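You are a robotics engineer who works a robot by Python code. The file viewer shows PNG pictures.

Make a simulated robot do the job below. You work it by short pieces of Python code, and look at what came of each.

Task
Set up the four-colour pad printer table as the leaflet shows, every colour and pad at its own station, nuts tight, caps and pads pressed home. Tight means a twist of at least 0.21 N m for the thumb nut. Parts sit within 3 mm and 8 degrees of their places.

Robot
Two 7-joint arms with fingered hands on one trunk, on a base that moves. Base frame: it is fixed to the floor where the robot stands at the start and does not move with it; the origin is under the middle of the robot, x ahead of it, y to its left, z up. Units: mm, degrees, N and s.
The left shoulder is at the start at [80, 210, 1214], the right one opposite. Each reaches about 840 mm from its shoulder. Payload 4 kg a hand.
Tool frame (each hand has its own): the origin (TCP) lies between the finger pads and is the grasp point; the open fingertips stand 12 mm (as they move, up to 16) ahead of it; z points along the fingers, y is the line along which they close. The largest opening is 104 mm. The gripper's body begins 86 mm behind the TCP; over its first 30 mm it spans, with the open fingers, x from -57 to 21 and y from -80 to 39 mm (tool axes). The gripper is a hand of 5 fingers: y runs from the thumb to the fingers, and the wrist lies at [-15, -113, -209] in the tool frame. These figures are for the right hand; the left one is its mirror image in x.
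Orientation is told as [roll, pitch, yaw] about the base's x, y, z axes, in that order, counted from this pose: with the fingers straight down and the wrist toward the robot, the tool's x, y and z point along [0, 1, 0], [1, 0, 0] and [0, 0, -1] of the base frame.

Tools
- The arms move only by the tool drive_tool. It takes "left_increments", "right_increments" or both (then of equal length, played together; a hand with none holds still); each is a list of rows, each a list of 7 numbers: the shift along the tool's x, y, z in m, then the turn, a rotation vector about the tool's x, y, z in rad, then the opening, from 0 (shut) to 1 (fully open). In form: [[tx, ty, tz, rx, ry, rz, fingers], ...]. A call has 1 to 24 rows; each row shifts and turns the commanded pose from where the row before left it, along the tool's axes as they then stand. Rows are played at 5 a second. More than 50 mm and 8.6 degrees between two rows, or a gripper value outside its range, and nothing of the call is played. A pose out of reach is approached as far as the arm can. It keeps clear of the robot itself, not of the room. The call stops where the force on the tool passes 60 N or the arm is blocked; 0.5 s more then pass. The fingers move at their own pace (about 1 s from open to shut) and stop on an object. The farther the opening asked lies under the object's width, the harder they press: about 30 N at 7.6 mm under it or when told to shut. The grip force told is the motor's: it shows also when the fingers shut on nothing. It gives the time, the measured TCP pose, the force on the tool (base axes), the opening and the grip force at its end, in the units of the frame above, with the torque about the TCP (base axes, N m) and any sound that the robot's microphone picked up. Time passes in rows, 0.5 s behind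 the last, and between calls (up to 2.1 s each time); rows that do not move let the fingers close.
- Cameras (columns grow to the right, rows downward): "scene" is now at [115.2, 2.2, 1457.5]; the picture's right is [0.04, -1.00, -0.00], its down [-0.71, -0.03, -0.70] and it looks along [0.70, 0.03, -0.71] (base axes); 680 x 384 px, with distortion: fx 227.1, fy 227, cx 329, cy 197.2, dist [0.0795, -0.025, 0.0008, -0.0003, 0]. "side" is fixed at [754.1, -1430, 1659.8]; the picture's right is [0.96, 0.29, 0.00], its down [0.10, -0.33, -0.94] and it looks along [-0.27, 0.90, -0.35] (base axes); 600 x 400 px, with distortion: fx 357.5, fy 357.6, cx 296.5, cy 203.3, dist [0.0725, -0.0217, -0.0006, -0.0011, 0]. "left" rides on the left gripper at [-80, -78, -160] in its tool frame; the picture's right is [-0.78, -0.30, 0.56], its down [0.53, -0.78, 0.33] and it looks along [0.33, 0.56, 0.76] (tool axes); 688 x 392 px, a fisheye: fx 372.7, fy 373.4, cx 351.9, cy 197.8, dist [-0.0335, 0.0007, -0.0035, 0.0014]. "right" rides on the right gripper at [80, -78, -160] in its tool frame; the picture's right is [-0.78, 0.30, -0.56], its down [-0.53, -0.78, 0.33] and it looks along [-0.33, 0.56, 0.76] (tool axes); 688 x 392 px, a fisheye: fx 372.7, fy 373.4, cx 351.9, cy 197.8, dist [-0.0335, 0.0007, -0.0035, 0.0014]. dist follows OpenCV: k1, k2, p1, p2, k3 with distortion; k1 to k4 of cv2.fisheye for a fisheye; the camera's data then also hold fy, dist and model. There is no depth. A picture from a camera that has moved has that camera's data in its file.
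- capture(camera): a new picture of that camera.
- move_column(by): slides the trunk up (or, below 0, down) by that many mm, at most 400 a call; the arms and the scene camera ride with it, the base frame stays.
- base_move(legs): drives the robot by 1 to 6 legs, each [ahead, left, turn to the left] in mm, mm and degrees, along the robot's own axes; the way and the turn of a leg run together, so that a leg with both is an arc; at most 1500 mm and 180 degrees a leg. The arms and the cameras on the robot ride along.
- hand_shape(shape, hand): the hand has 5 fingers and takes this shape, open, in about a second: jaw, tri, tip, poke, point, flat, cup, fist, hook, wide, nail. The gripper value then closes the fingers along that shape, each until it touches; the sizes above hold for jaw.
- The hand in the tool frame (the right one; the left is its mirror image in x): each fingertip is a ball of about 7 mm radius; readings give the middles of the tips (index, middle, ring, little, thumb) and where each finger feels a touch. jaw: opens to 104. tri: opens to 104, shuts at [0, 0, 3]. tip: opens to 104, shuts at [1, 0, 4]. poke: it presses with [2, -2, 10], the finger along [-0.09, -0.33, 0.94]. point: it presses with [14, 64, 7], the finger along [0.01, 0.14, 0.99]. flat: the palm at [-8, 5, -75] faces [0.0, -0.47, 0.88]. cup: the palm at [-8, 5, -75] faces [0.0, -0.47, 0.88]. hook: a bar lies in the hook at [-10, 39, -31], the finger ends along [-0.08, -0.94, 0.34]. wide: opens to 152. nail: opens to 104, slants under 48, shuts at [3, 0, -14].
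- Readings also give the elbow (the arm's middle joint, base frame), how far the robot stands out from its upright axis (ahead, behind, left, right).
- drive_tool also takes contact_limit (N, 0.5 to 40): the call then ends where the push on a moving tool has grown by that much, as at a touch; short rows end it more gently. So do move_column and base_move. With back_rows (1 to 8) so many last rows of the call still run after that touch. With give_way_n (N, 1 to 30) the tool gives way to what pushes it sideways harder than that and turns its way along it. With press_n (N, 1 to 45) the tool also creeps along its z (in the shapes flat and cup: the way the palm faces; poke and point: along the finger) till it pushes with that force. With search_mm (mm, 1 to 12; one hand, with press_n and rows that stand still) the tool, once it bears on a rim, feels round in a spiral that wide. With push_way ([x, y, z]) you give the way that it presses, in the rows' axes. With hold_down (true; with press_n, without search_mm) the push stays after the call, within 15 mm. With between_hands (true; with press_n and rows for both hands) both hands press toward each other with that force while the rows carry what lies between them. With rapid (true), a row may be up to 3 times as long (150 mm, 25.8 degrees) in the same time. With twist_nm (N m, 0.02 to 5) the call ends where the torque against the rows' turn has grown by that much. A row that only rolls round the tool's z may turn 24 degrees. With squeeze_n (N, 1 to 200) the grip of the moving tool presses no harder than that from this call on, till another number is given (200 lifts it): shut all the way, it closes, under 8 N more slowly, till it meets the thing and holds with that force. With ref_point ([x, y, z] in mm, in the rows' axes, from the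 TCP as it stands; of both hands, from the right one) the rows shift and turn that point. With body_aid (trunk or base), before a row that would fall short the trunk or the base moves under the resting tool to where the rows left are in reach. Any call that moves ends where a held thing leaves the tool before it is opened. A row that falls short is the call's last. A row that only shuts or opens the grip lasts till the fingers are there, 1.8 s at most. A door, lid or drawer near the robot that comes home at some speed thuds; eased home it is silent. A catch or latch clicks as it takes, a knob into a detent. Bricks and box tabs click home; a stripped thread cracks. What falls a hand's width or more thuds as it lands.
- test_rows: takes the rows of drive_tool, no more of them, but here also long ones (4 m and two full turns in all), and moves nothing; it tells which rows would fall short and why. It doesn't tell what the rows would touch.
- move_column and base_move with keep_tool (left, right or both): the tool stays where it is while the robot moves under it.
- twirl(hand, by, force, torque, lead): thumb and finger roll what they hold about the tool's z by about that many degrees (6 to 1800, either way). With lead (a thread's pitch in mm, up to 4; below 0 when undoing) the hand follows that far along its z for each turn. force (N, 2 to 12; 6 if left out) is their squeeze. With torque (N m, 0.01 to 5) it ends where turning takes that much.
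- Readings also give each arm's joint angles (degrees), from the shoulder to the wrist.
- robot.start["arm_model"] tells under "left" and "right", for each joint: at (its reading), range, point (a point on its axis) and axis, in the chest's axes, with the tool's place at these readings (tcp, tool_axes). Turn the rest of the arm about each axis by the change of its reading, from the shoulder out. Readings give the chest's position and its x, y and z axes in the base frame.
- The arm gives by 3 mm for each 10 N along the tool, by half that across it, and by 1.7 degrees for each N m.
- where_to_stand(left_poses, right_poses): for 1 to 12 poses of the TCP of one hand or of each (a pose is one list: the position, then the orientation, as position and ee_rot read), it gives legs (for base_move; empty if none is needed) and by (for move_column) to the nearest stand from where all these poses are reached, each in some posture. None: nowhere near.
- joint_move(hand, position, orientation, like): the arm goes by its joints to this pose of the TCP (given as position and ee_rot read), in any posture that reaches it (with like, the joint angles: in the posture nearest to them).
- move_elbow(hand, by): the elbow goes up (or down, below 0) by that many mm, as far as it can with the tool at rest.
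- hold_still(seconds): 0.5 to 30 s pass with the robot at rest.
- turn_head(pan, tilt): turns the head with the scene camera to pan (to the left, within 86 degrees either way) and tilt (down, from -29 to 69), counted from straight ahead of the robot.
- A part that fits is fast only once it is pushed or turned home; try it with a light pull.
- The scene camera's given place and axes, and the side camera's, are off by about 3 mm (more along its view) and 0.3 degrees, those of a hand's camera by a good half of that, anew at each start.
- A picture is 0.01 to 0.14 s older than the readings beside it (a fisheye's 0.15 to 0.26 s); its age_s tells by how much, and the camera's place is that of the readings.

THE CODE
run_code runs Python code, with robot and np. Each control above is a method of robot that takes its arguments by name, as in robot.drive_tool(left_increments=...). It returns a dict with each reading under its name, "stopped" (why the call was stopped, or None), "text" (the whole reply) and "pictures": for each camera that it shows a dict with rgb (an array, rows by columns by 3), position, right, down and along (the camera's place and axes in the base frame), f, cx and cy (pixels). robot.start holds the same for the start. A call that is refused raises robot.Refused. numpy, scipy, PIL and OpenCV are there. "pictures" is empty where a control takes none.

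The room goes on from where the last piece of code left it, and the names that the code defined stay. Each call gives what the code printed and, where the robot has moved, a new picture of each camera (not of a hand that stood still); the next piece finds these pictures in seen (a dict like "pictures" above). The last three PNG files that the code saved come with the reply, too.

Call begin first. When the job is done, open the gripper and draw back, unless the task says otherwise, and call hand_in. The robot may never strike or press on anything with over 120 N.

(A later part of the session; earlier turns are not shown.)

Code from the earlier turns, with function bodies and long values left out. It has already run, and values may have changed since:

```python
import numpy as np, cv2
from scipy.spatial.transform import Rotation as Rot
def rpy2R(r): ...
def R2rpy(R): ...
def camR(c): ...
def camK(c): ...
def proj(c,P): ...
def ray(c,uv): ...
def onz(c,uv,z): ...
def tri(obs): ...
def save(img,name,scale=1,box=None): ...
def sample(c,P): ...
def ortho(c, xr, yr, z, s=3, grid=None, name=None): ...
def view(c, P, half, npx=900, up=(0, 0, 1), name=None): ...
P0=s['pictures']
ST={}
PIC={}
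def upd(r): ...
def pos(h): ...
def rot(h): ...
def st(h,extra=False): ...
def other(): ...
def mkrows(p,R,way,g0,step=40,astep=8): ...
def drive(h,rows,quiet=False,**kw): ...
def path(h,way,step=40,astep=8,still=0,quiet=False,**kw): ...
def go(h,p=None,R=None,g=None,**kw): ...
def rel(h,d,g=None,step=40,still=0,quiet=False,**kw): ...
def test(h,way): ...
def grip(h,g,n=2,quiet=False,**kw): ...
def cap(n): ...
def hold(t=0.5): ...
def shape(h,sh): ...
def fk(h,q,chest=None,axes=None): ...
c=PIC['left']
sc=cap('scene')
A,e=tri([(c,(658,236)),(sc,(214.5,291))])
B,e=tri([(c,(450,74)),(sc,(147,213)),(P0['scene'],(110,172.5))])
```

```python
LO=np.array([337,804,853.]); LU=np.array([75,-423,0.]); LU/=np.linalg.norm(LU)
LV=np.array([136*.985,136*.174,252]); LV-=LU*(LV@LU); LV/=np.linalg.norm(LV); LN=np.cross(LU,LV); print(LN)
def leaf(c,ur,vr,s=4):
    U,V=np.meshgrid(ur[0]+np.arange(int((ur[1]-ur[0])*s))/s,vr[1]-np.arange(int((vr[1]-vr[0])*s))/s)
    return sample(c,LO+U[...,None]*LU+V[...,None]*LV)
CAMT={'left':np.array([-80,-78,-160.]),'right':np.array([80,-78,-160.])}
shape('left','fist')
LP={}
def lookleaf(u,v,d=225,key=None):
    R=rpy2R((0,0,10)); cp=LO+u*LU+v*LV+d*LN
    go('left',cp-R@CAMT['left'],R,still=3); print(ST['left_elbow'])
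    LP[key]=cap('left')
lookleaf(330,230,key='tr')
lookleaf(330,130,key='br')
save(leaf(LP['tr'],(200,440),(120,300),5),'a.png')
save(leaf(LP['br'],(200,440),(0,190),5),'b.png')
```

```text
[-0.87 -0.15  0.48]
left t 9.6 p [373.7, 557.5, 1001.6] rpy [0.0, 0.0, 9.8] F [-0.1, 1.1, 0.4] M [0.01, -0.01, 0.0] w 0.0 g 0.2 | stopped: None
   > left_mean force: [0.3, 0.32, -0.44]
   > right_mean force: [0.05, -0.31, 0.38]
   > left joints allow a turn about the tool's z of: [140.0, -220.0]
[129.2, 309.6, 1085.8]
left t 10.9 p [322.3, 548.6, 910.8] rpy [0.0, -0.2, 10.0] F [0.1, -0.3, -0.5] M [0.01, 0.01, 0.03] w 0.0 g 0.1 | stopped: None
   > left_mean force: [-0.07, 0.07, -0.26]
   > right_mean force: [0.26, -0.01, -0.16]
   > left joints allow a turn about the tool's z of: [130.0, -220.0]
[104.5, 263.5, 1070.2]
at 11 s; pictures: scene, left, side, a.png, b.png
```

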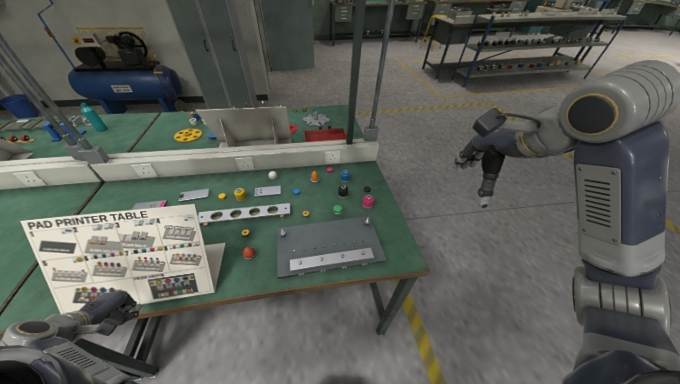

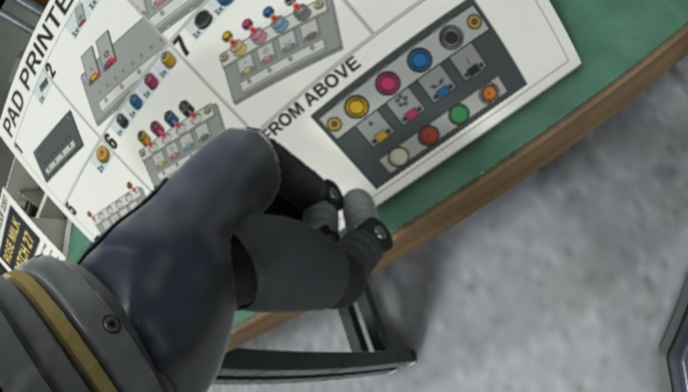

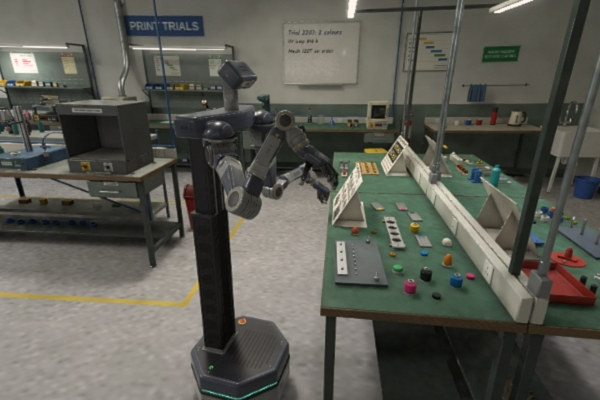

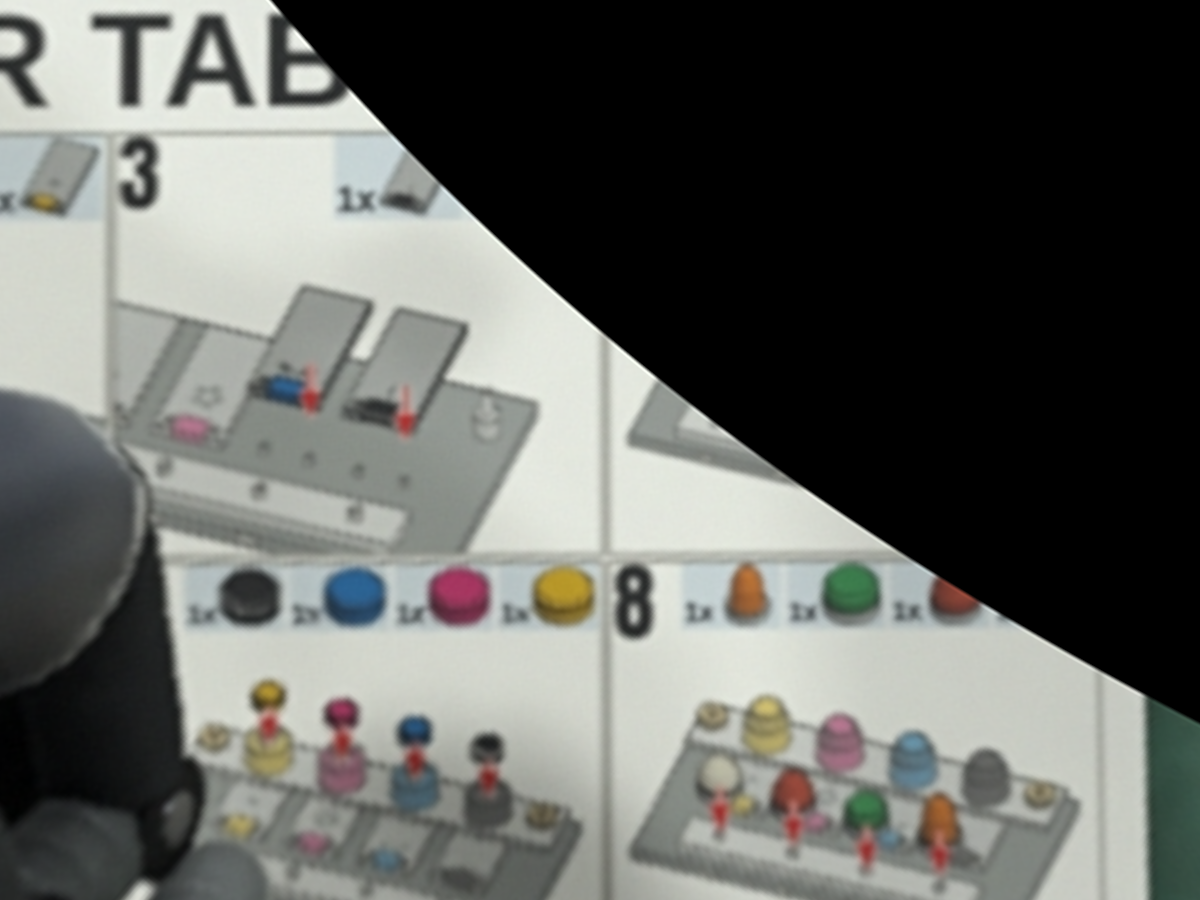

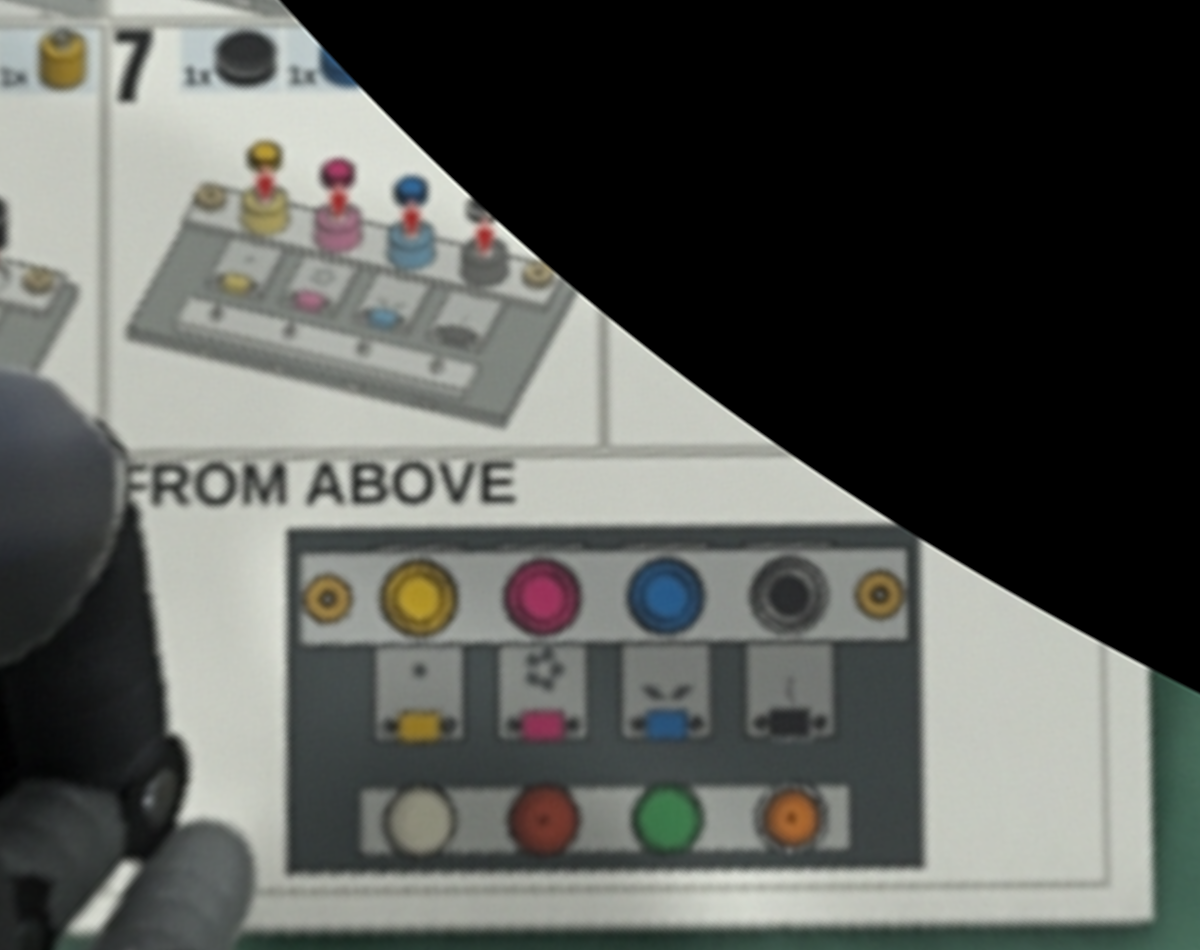

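```python
lookleaf(385,320,key='p4')
lookleaf(190,320,key='p2')
lookleaf(90,320,key='p1')
lookleaf(90,235,key='p5')
lookleaf(190,235,key='p6')
lookleaf(150,140,key='fin')
save(np.hstack([leaf(LP['p1'],(5,120),(180,280),6),leaf(LP['p2'],(110,230),(180,280),6)]),'a.png')
save(np.hstack([leaf(LP['p4'],(315,430),(180,280),6),leaf(LP['fin'],(50,190),(0,100),6)]),'b.png')
save(np.hstack([leaf(LP['p5'],(5,120),(95,195),6),leaf(LP['p6'],(110,230),(95,195),6)]),'c.png')
```

```text
left t 12.8 p [422.1, 513.4, 1083.8] rpy [0.0, -0.1, 10.1] F [-0.9, 0.0, -0.8] M [-0.02, -0.02, -0.02] w 0.0 g 0.1 | stopped: None
   > left_mean force: [-0.07, -0.07, -0.17]
   > right_mean force: [-0.15, -0.08, 0.18]
   > left joints allow a turn about the tool's z of: [160.0, -210.0]
[160.4, 331.9, 1101.0]
left t 14.6 p [388.7, 697.1, 1079.1] rpy [-0.1, 0.3, 9.9] F [-0.7, -0.3, -1.2] M [-0.02, 0.0, 0.03] w 0.0 g 0.0 | stopped: None
   > left_mean force: [-0.08, 0.82, -0.37]
   > right_mean force: [-0.11, 0.39, 0.46]
   > left joints allow a turn about the tool's z of: [30.0, -140.0]
[169.8, 429.5, 1180.4]
left t 15.6 p [373.0, 784.0, 1080.8] rpy [-0.1, -0.2, 9.9] F [0.1, -0.2, 0.3] M [-0.01, 0.0, -0.01] w 0.0 g 0.0 | stopped: None
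   > left hand out of reach, approached as far as the arm can: row 3 (row 3: joint 4 at its end (1 is at the shoulder); short by 15.0 mm and 0.0 degrees)
   > left joints allow a turn about the tool's z of: [0.0, -120.0]
[167.7, 493.2, 1305.9]
left t 17.0 p [364.5, 785.6, 1065.7] rpy [0.3, -0.2, 9.9] F [0.4, -0.2, 0.2] M [0.01, -0.01, 0.01] w 0.0 g 0.0 | stopped: None
   > left hand out of reach, approached as far as the arm can: row 1 (row 1: joint 4 at its end (1 is at the shoulder); short by 10.0 mm and 0.0 degrees)
   > left joints allow a turn about the tool's z of: [0.0, -120.0]
[161.6, 488.8, 1291.8]
left t 19.1 p [346.4, 692.2, 1005.1] rpy [0.0, 0.0, 10.4] F [0.8, 0.3, -0.2] M [0.04, 0.02, -0.02] w 0.0 g 0.0 | stopped: None
   > left_mean force: [-0.05, -0.08, -0.1]
   > right_mean force: [0.01, -0.08, -0.1]
   > left joints allow a turn about the tool's z of: [40.0, -150.0]
[143.5, 404.2, 1145.8]
left t 20.4 p [293.8, 727.1, 927.9] rpy [-0.1, 0.1, 9.9] F [-0.5, 0.2, -0.2] M [-0.01, -0.03, 0.01] w 0.0 g 0.1 | stopped: None
   > left_mean force: [-0.21, 0.39, -0.13]
   > right_mean force: [-0.33, -0.06, 0.23]
   > left joints allow a turn about the tool's z of: [10.0, -140.0]
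[127.4, 425.5, 1162.6]
at 20 s; pictures: scene, left, side, a.png, b.png, c.png
```

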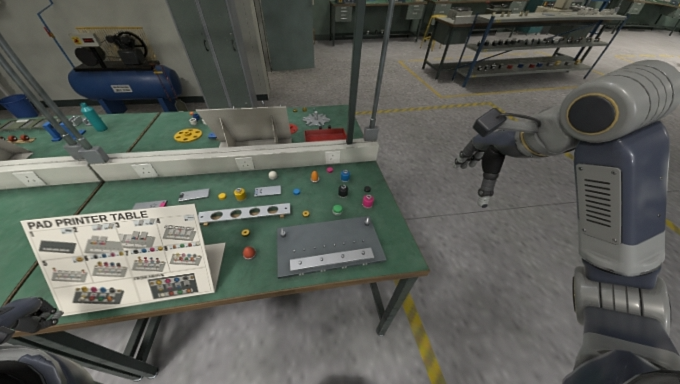

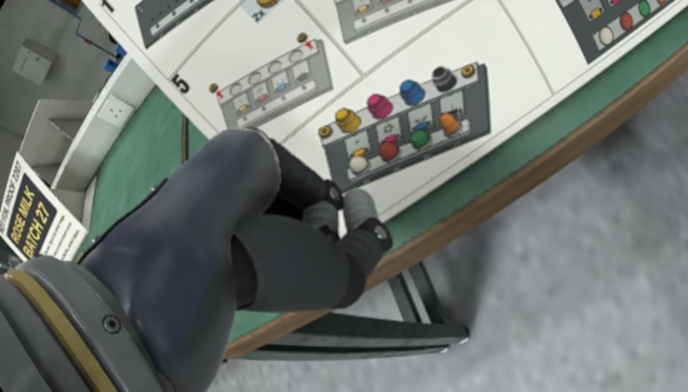

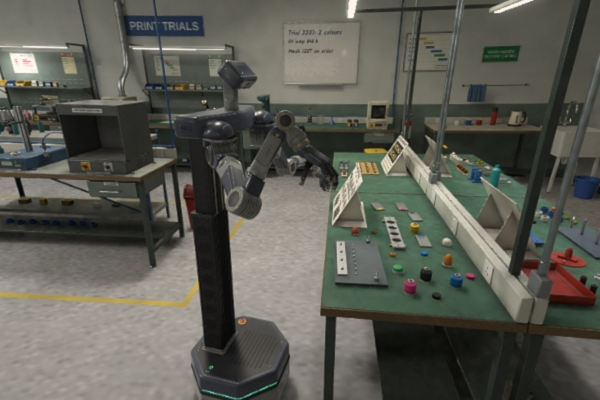

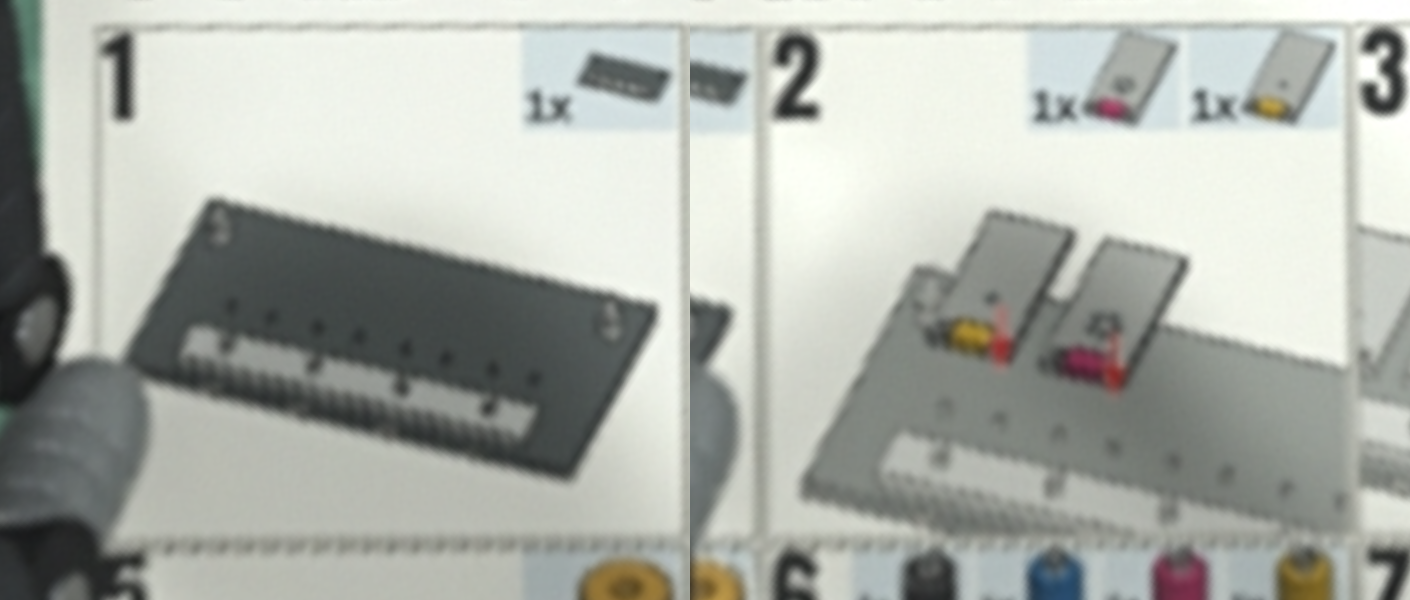

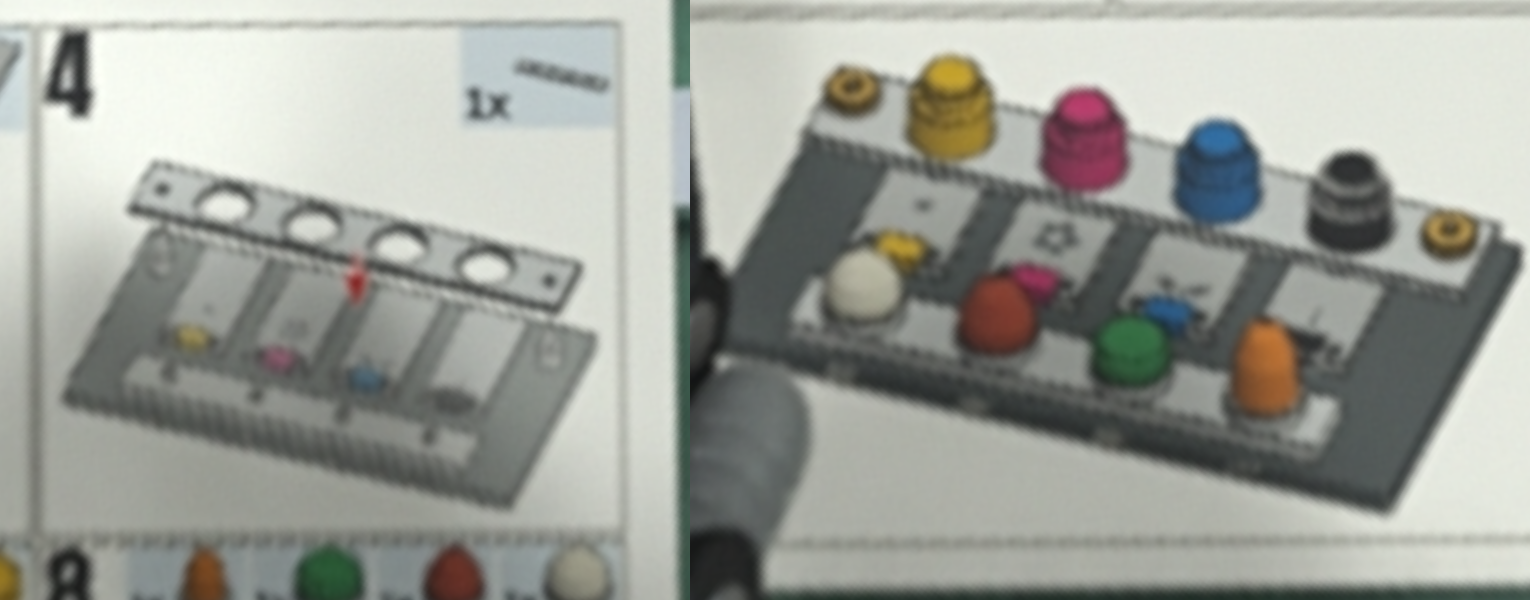

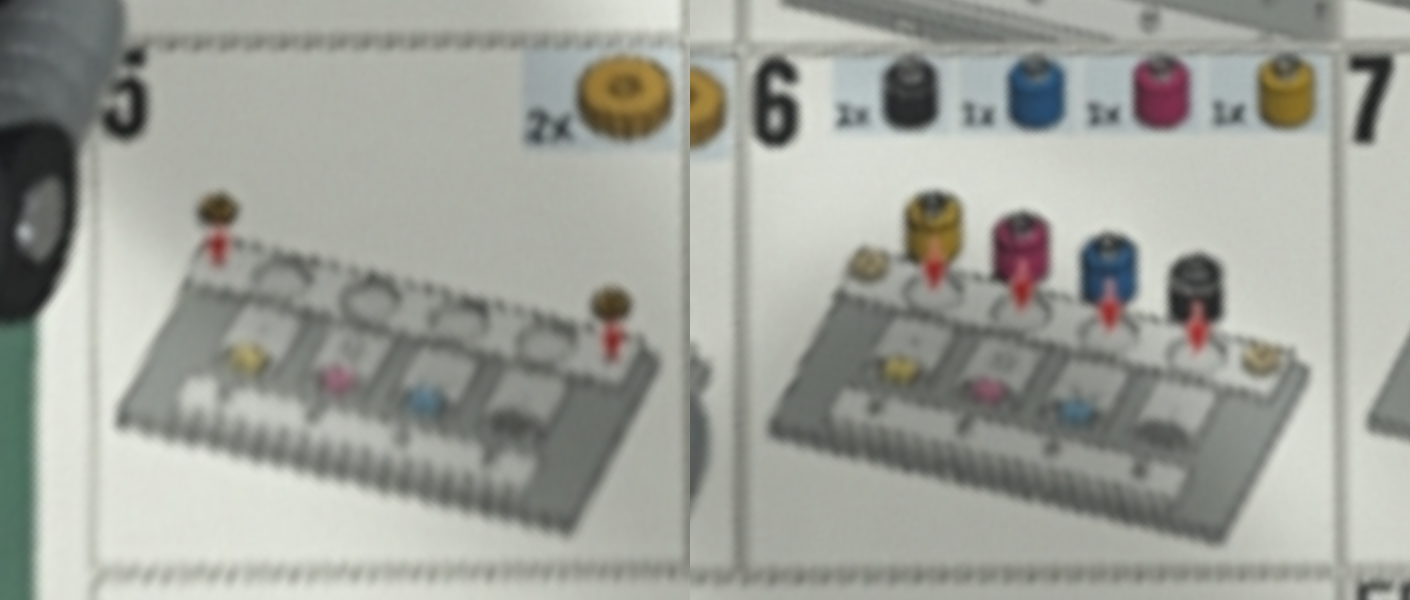

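```python
path('left',[((270,600,960),None),((300,450,1100),None),((330,300,1200),None),((450,260,1240),(0,-10,0))],still=2); st('left',True)
upd(robot.turn_head(pan=20,tilt=69))
sc=cap('scene'); save(sc['rgb'],'a.png',2)
ortho(sc,(-100,1200),(-500,1200),0,s=.7,grid=100,name='b.png')
```

```text
left t 25.0 p [450.8, 256.1, 1235.3] rpy [0.3, -9.9, 0.0] F [-0.3, -0.4, 0.5] M [0.02, 0.02, -0.01] w 0.0 g 0.0 | stopped: None
   > left_mean force: [0.55, 0.09, 0.2]
   > right_mean force: [0.07, 0.02, -0.11]
   > left joints allow a turn about the tool's z of: [160.0, -60.0]
left t 25.0 p [450.8, 256.1, 1235.3] rpy [0.3, -9.9, 0.0] F [-0.3, -0.4, 0.5] M [0.02, 0.02, -0.01] w 0.0 g 0.0 | stopped: None
   q [67.4, 67.5, -58.9, 125.9, 52.7, -93.4, 38.1] elbow [170.1, 469.0, 1239.8] chest [3.1, 0.9, 1362.3] base [1.5, -0.4, 0.1]
at 26 s; pictures: scene, left, side, a.png, b.png
```

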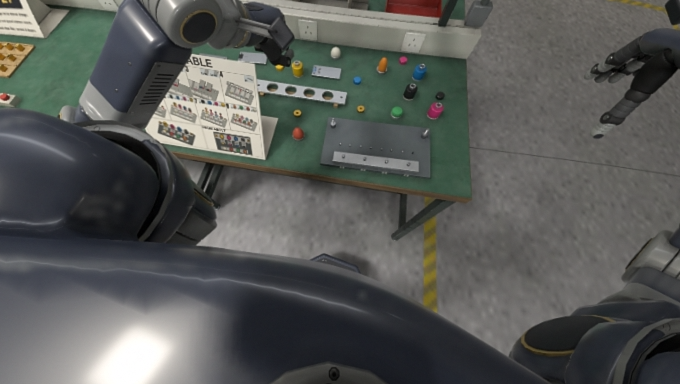

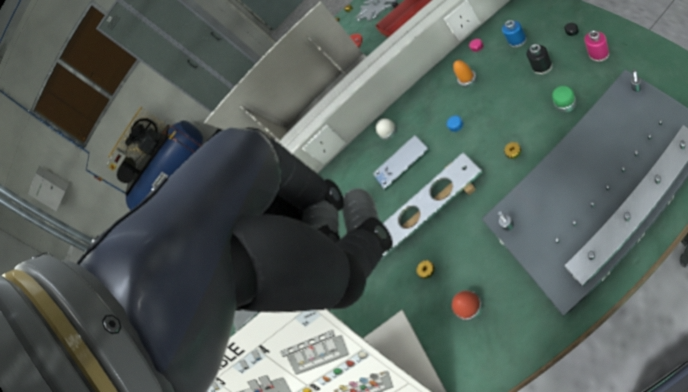

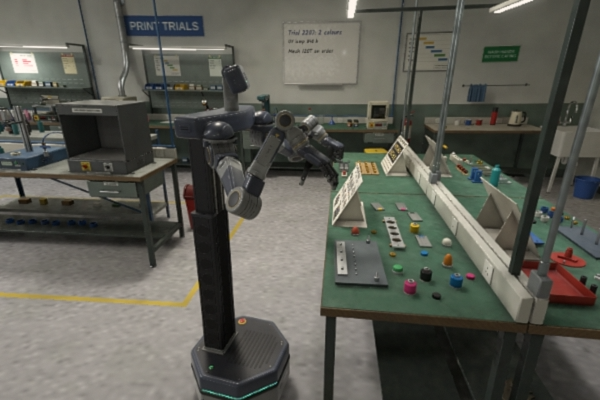

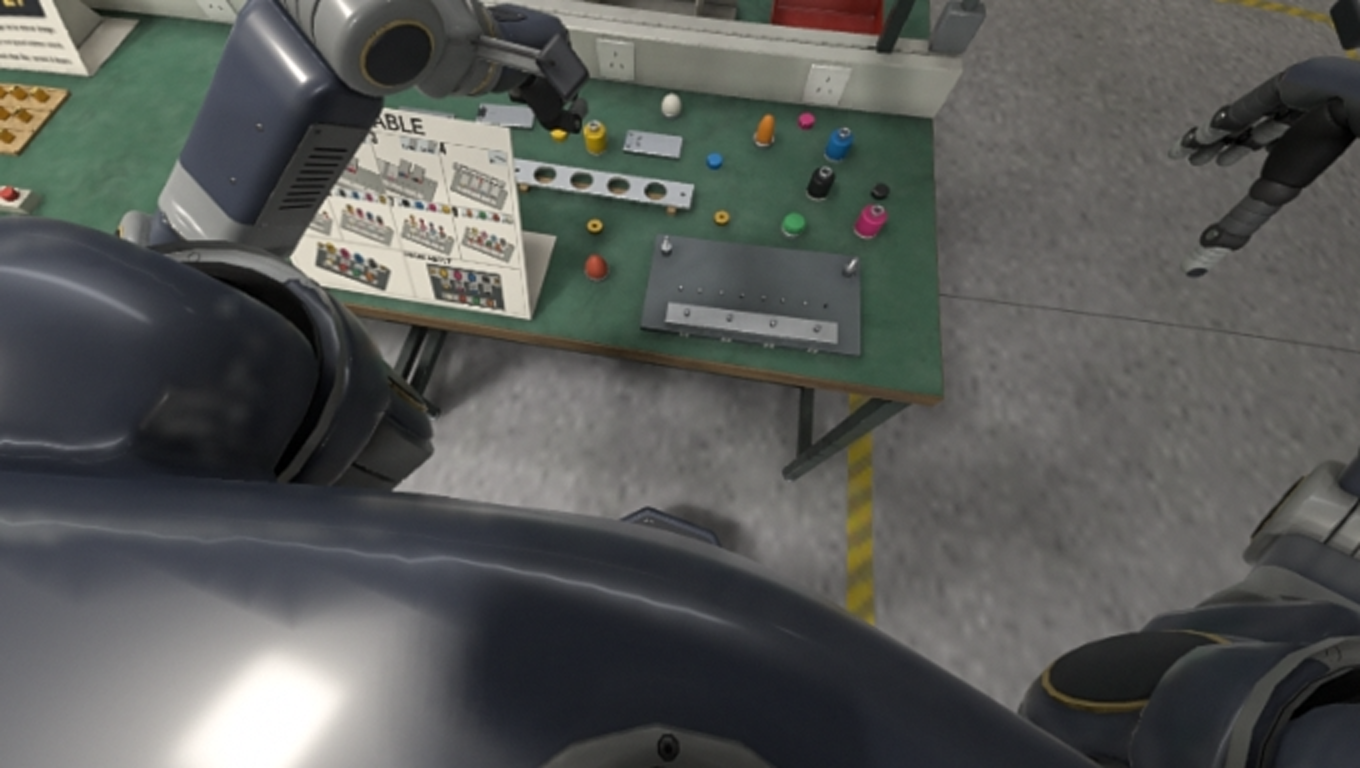

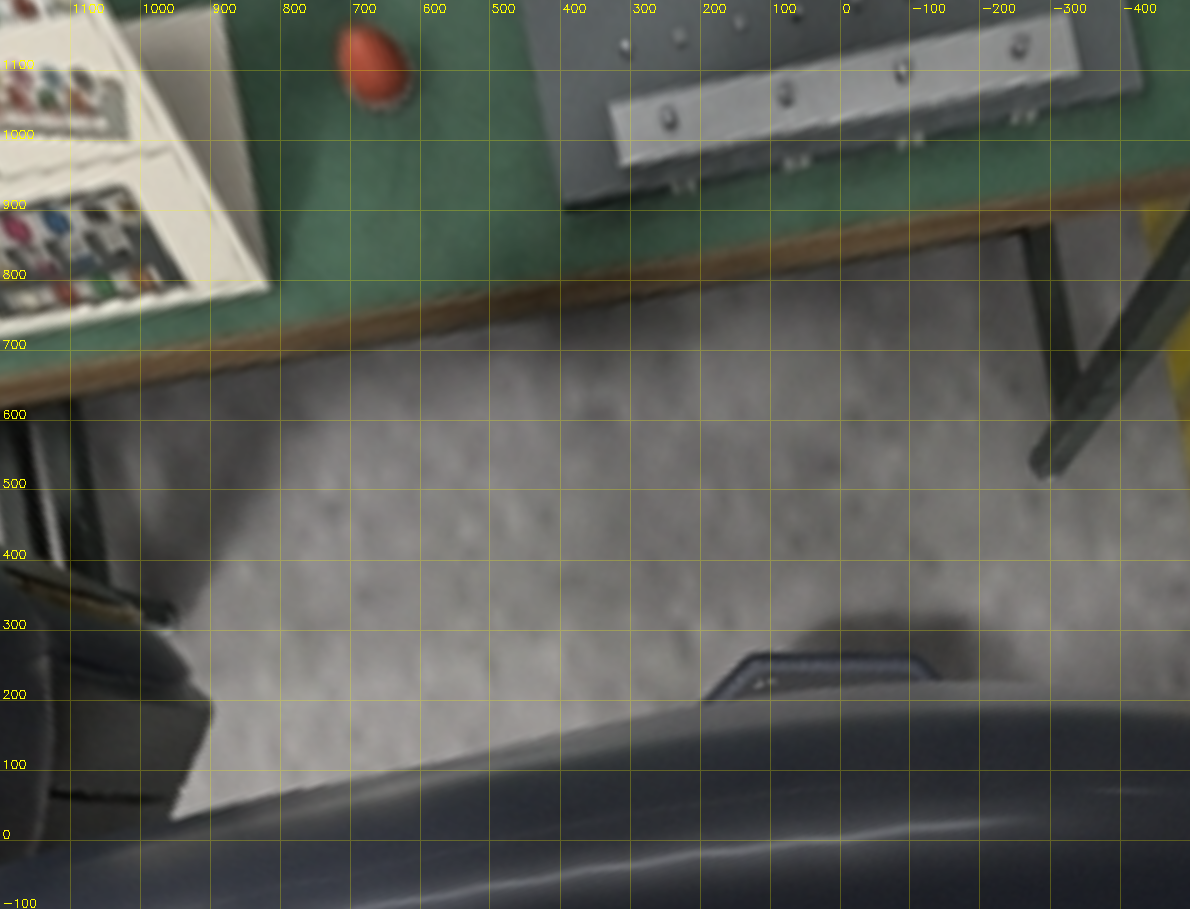

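```python
upd(robot.base_move(legs=[[0,0,10],[160,-20,0]])); other()
upd(robot.turn_head(pan=0,tilt=55))
st('left',True); st('right',True); print(ST['stands out'])
sc=cap('scene'); save(sc['rgb'],'a.png',2)
```

```text
left t 30.3 p [557.0, 340.8, 1235.1] rpy [0.4, -9.9, 10.0] F [0.0, 1.3, 0.3] M [0.04, -0.01, 0.03] w 0.0 g 0.0 | stopped: None
   q [67.4, 67.5, -58.9, 125.9, 52.7, -93.3, 38.0] elbow [241.5, 502.2, 1237.0] chest [160.0, 8.9, 1362.6] base [156.8, 11.9, 9.9]
right t 30.3 p [680.5, -180.8, 1294.8] rpy [0.0, 0.2, 10.0] F [-0.3, -0.1, -0.4] M [0.01, -0.01, -0.02] w 103.7 g 0.1 | stopped: None
   q [46.5, 71.8, -34.9, 105.7, 52.7, -115.5, 25.4] elbow [489.4, -361.6, 1254.9] chest [160.0, 8.9, 1362.6] base [156.8, 11.9, 9.9]
[559.0, 270.0, 546.0, 496.0]
at 30 s; pictures: scene, right, left, side, a.png
```

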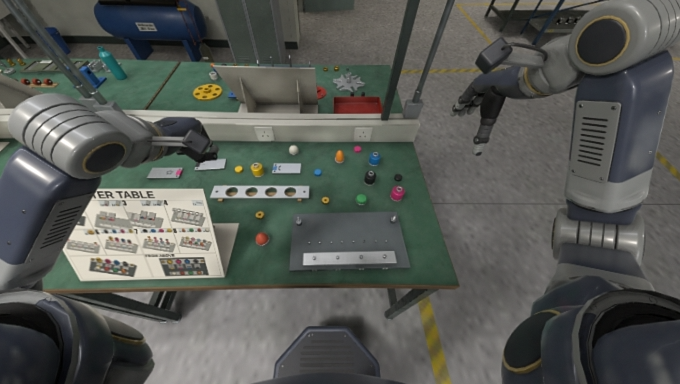

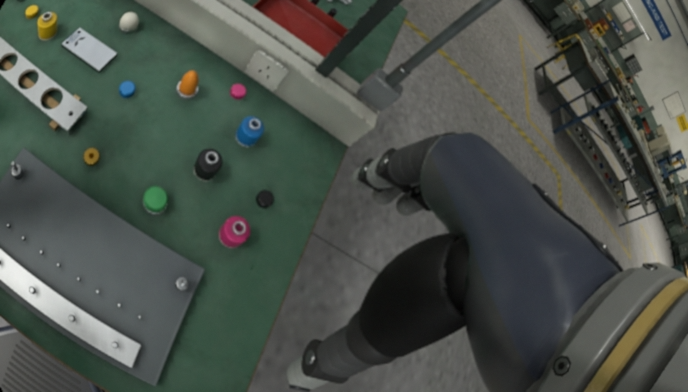

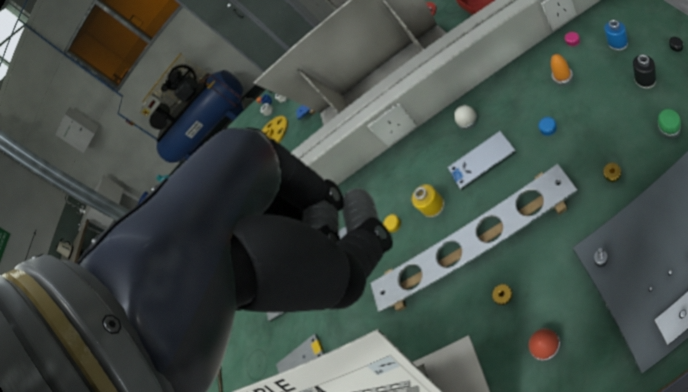

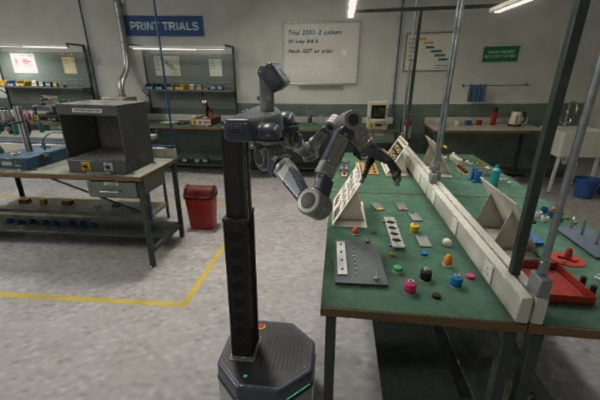

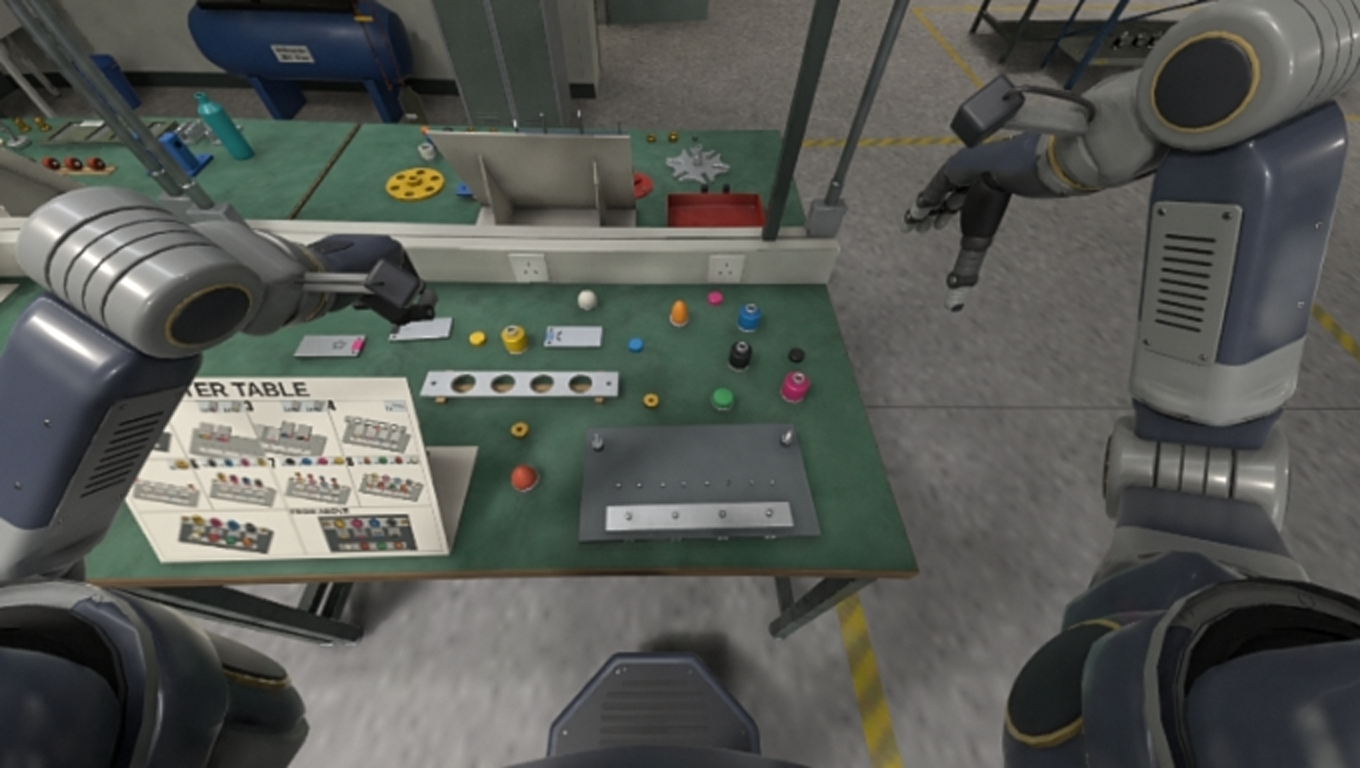

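```python
lib3 = r'''
TH=10.0
RT=Rot.from_euler('z',TH,degrees=True).as_matrix()
def W(p): return np.asarray(p,float)@RT.T
def T(p): return np.asarray(p,float)@RT
def RW(yaw=0,pitch=0,roll=0): return Rot.from_euler('z',TH+yaw,degrees=True).as_matrix()@rpy2R((roll,pitch,0))
def pT(h): return T(pos(h))
def yawT(h): return ST[h+'_ee_rot'][2]-TH
def goT(h,p=None,yaw=None,g=None,pitch=0,roll=0,**kw):
    return go(h,None if p is None else W(p),None if yaw is None else RW(yaw,pitch,roll),g,**kw)
def pathT(h,way,**kw):
    return path(h,[(None if w[0] is None else W(w[0]),None if w[1] is None else (RW(w[1]) if np.isscalar(w[1]) else (RW(*w[1]) if np.ndim(w[1])==1 else w[1])),w[2] if len(w)>2 else None) for w in way],**kw)
def cT(c):
    d=dict(c)
    for k in('position','right','down','along'): d[k]=T(c[k])
    return d
def boxd(P,lo,hi): return np.linalg.norm(np.maximum(np.maximum(np.array(lo)-P,P-np.array(hi)),0),axis=-1)
def easel_d(P):
    a=np.array([468,845.]); b=np.array([622,1130.]); c=np.array([660,845.])
    Q=P[:,[0,2]]
    def seg(a,b):
        t=np.clip((Q-a)@(b-a)/((b-a)@(b-a)),0,1); return np.linalg.norm(Q-a-t[:,None]*(b-a),axis=1)
    d=np.minimum(seg(a,b),seg(b,c))
    def cr(a,b): return (b-a)[0]*(Q[:,1]-a[1])-(b-a)[1]*(Q[:,0]-a[0])
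    d[(cr(a,b)<0)&(cr(b,c)<0)&(Q[:,1]>845)]=0
    dy=np.maximum(np.maximum(300-P[:,1],P[:,1]-738),0)
    return np.hypot(d,dy)
def armpts(h,q=None,chest=None,axes=None):
    tcp,R,pts,ax=fk(h,ST[h+'_joint angles'] if q is None else q,chest,axes)
    segs=[(pts[1],pts[3],58),(pts[3],pts[5],58),(pts[5],pts[6],50),(pts[6],tcp+R@[0,-20,-90],45)]
    P=[];r=[]
    for a,b,rr in segs:
        for t in np.linspace(0,1,9): P.append(a+(b-a)*t); r.append(rr)
    P.append(tcp+R@CAMT[h]); r.append(35)
    return T(np.array(P)),np.array(r)
def clear(h,q=None,chest=None,axes=None):
    P,r=armpts(h,q,chest,axes)
    e=easel_d(P)-r; t=boxd(P[:27],(454,-430,800),(1800,3000,905))-r[:27]; w=boxd(P,(1105,-450,800),(1300,3000,950))-r
    return dict(easel=round(float(e.min())),at=int(e.argmin()),table=round(float(t.min())),wall=round(float(w.min())))
def sT(h):
    print(h,'T',np.round(pT(h),1),'rpy',ST[h+'_ee_rot'][:2],round(yawT(h),1),'F',np.round(T(ST[h+'_force']),1),'M',np.round(T(ST[h+'_moment']),2),'w',ST[h+'_width'],'g',ST[h+'_grip_force'],'q',np.round(ST[h+'_joint angles']).astype(int),'elb',np.round(T(ST[h+'_elbow'])),clear(h),'|',ST['stopped'])
    for l in ST['text'].split('\n'):
        if not l.startswith(('time:','left_','right_','trunk travel','robot x, y','stands out','chest ','head pan','left joints allow','right joints allow')) or (l.startswith(h) and ('touch' in l or 'mean' in l)): print('   >',l)
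def st(h,extra=False): sT(h)
def other(): pass
def camtool(h):
    p=robot.start['pictures'][h]; R=rpy2R(robot.start[h+'_ee_rot'])
    return R.T@camR(p)
def lookpose(h,P,dist,yaw,pitch=0,roll=0,px=None):
    if px is None: px=(450,130) if h=='left' else (254,130)
    c=robot.start['pictures'][h]; d=camR(c).T@ray(c,px); R=RW(yaw,pitch,roll)
    cp=W(P)-dist*(R@camtool(h)@d)
    return T(cp-R@CAMT[h])
VIEWS=[]
def snap(h,tag=''):
    c=dict(cap(h)); c['hand']=h; c['tcp']=pos(h) if h in CAMT else None; c['R']=rot(h) if h in CAMT else None; c['tag']=tag; c['base']=list(ST['robot x, y, heading']); c['id']=len(VIEWS); VIEWS.append(c); return c
'''
open('lib3.py','w').write(lib3); exec(lib3)
sT('left'); sT('right')
for yaw in (30,0,-45,-90): print(lookpose('left',(610,-60,855),320,yaw))
for yaw in (-30,0,45,90): print(lookpose('right',(610,-100,855),320,yaw))
for h in CAMT:
    p=robot.start['pictures'][h]; R=rpy2R(robot.start[h+'_ee_rot']); print(R.T@(p['position']-robot.start[h+'_position']), camtool(h).T)
ortho(cT(PIC['scene']),(440,1130),(-450,800),846,s=1.1,grid=100,name='a.png');
```

```text
left T [ 607.7  238.9 1235.1] rpy [0.4, -9.9] 0.0 F [0.2 1.3 0.3] M [ 0.04 -0.02  0.03] w 0.0 g 0.0 q [ 67  68 -59 126  53 -93  38] elb [ 325.  453. 1237.] {'easel': 163, 'at': 35, 'table': 299, 'wall': 606} | None
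right T [ 638.8 -296.2 1294.8] rpy [0.0, 0.2] 0.0 F [-0.3 -0.  -0.4] M [ 0.01 -0.01 -0.02] w 103.7 g 0.1 q [  46   72  -35  106   53 -116   25] elb [ 419. -441. 1255.] {'easel': 579, 'at': 36, 'table': 293, 'wall': 611} | None
[476.91 -52.01 952.95]
[498.74  13.46 952.95]
[583.27  70.62 952.95]
[683.46  51.26 952.95]
[ 477.18 -107.47  952.92]
[ 498.71 -172.88  952.92]
[ 582.84 -230.23  952.92]
[ 682.88 -211.29  952.92]
[ -78.9   -78.78 -160.46] [[-0.78 -0.3   0.56]
 [ 0.54 -0.78  0.33]
 [ 0.33  0.56  0.76]]
[  80.48  -78.46 -161.19] [[-0.78  0.29 -0.56]
 [-0.53 -0.78  0.33]
 [-0.34  0.56  0.76]]
at 30 s; pictures: a.png
```

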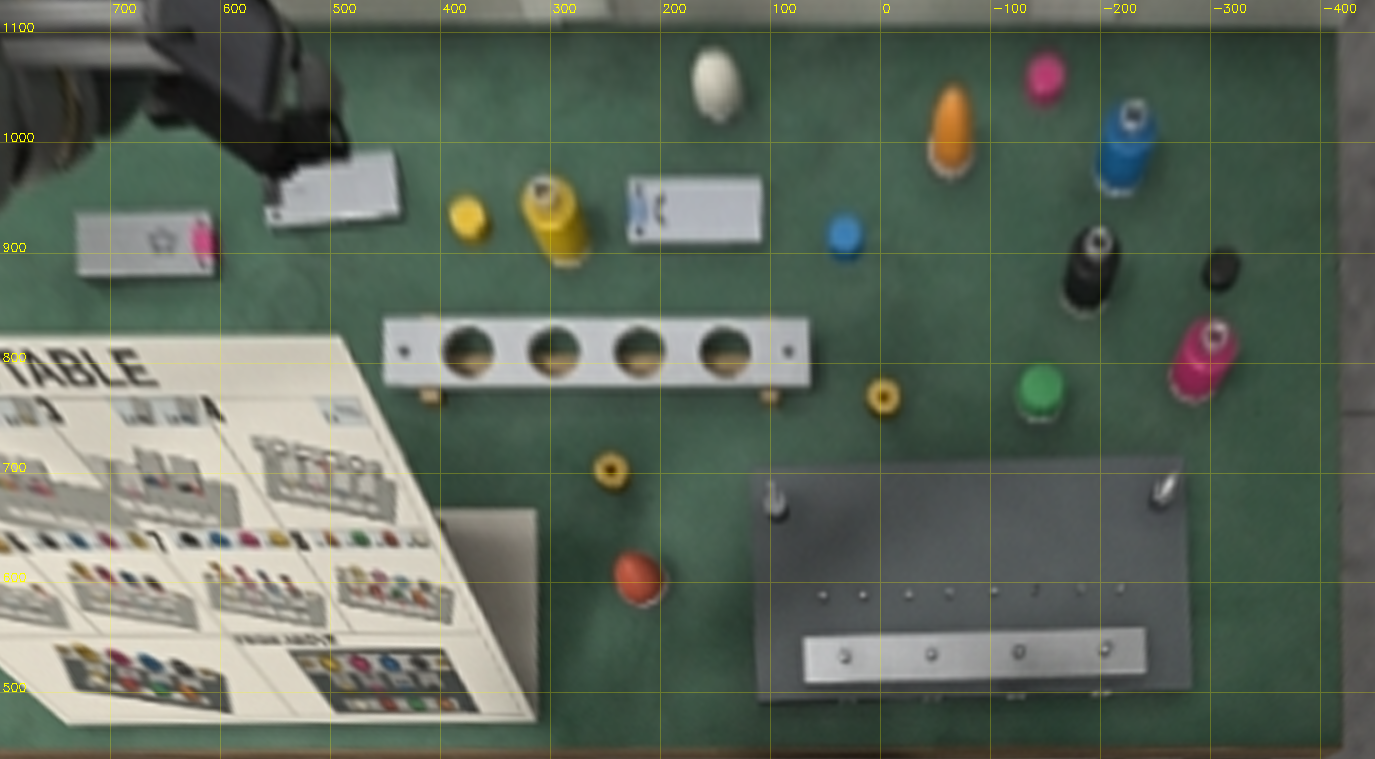

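```python
pathT('left',[((560,80,1150),0)]); 
for P,dist,yaw in [((620,-40,855),380,0),((620,0,855),330,25),((600,-140,855),330,0),((600,-100,855),330,-45),((600,-20,855),330,-85)]:
    goT('left',lookpose('left',P,dist,yaw),yaw,still=3); c=snap('left','cal')
    print(c['R'].T@(c['position']-c['tcp']), np.degrees(Rot.from_matrix(camtool('left').T@c['R'].T@camR(c)).as_rotvec()))
save(np.vstack([np.hstack([VIEWS[0]['rgb'],VIEWS[1]['rgb']]),np.hstack([VIEWS[2]['rgb'],VIEWS[3]['rgb']])]),'a.png')
ortho(cT(VIEWS[4]),(480,800),(-200,200),858,s=3,grid=50,name='b.png');
```

```text
left T [ 558.7   81.4 1150.6] rpy [0.1, 0.0] 0.2 F [ 0.1 -0.7  0.1] M [-0.01  0.02  0.01] w 0.0 g 0.1 q [  38   70  -81  128   41 -104   76] elb [ 446.  377. 1258.] {'easel': 162, 'at': 8, 'table': 297, 'wall': 597} | None
left T [ 473.7   31.4 1003.4] rpy [0.1, 0.1] -0.4 F [ 0.6  0.1 -0.6] M [ 0.04  0.05 -0.01] w 0.0 g 0.0 q [  33   53 -120  125    7  -98   99] elb [ 434.  337. 1193.] {'easel': 139, 'at': 8, 'table': 209, 'wall': 626} | None
   > left_mean force: [-0.05, 0.08, -0.25]
[ -79.58  -78.59 -158.9 ] [ 0.05  0.11 -0.01]
left T [481.1  13.5 959.3] rpy [-0.3, 0.3] 25.1 F [0.1 0.8 0. ] M [0.01 0.02 0.01] w 0.0 g 0.1 q [  22   38 -109  109    2 -110  112] elb [ 403.  277. 1132.] {'easel': 134, 'at': 8, 'table': 163, 'wall': 606} | None
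   > left_mean force: [0.21, 0.09, -0.17]
[ -78.5   -76.93 -158.09] [-0.08  0.09  0.15]
left T [485.6 -64.7 960.3] rpy [0.0, -0.3] -0.1 F [ 0.7  0.2 -0.3] M [0.02 0.02 0.06] w 0.0 g 0.0 q [   9   44 -105  104    6  -98   99] elb [ 443.  243. 1153.] {'easel': 120, 'at': 8, 'table': 163, 'wall': 606} | None
   > left_mean force: [-0.1, -0.45, -0.01]
[ -79.67  -77.23 -159.51] [-0.01  0.05 -0.09]
left T [568.6  36.3 959.6] rpy [0.2, 0.2] -44.8 F [-0.7  0.8 -1. ] M [ 0.03 -0.04  0.  ] w 0.0 g 0.1 q [  39   78 -126  106   29  -33   58] elb [ 456.  391. 1311.] {'easel': 126, 'at': 14, 'table': 158, 'wall': 516} | None
   > left_mean force: [-0.21, -0.11, -0.27]
[ -80.8   -79.07 -159.71] [-0.12  0.13  0.01]
left T [661.  103.2 960.1] rpy [-0.1, -0.1] -85.2 F [-0.3 -0.4  0.6] M [-0.05  0.01  0.01] w 0.0 g 0.1 q [  25   93 -145   69    1   36   75] elb [ 501.  324. 1400.] {'easel': 42, 'at': 16, 'table': 159, 'wall': 414} | None
   > left_mean force: [0.03, 0.35, 0.25]
[ -79.56  -77.45 -161.3 ] [-0.09  0.22  0.11]
at 41 s; pictures: scene, left, side, a.png, b.png
```

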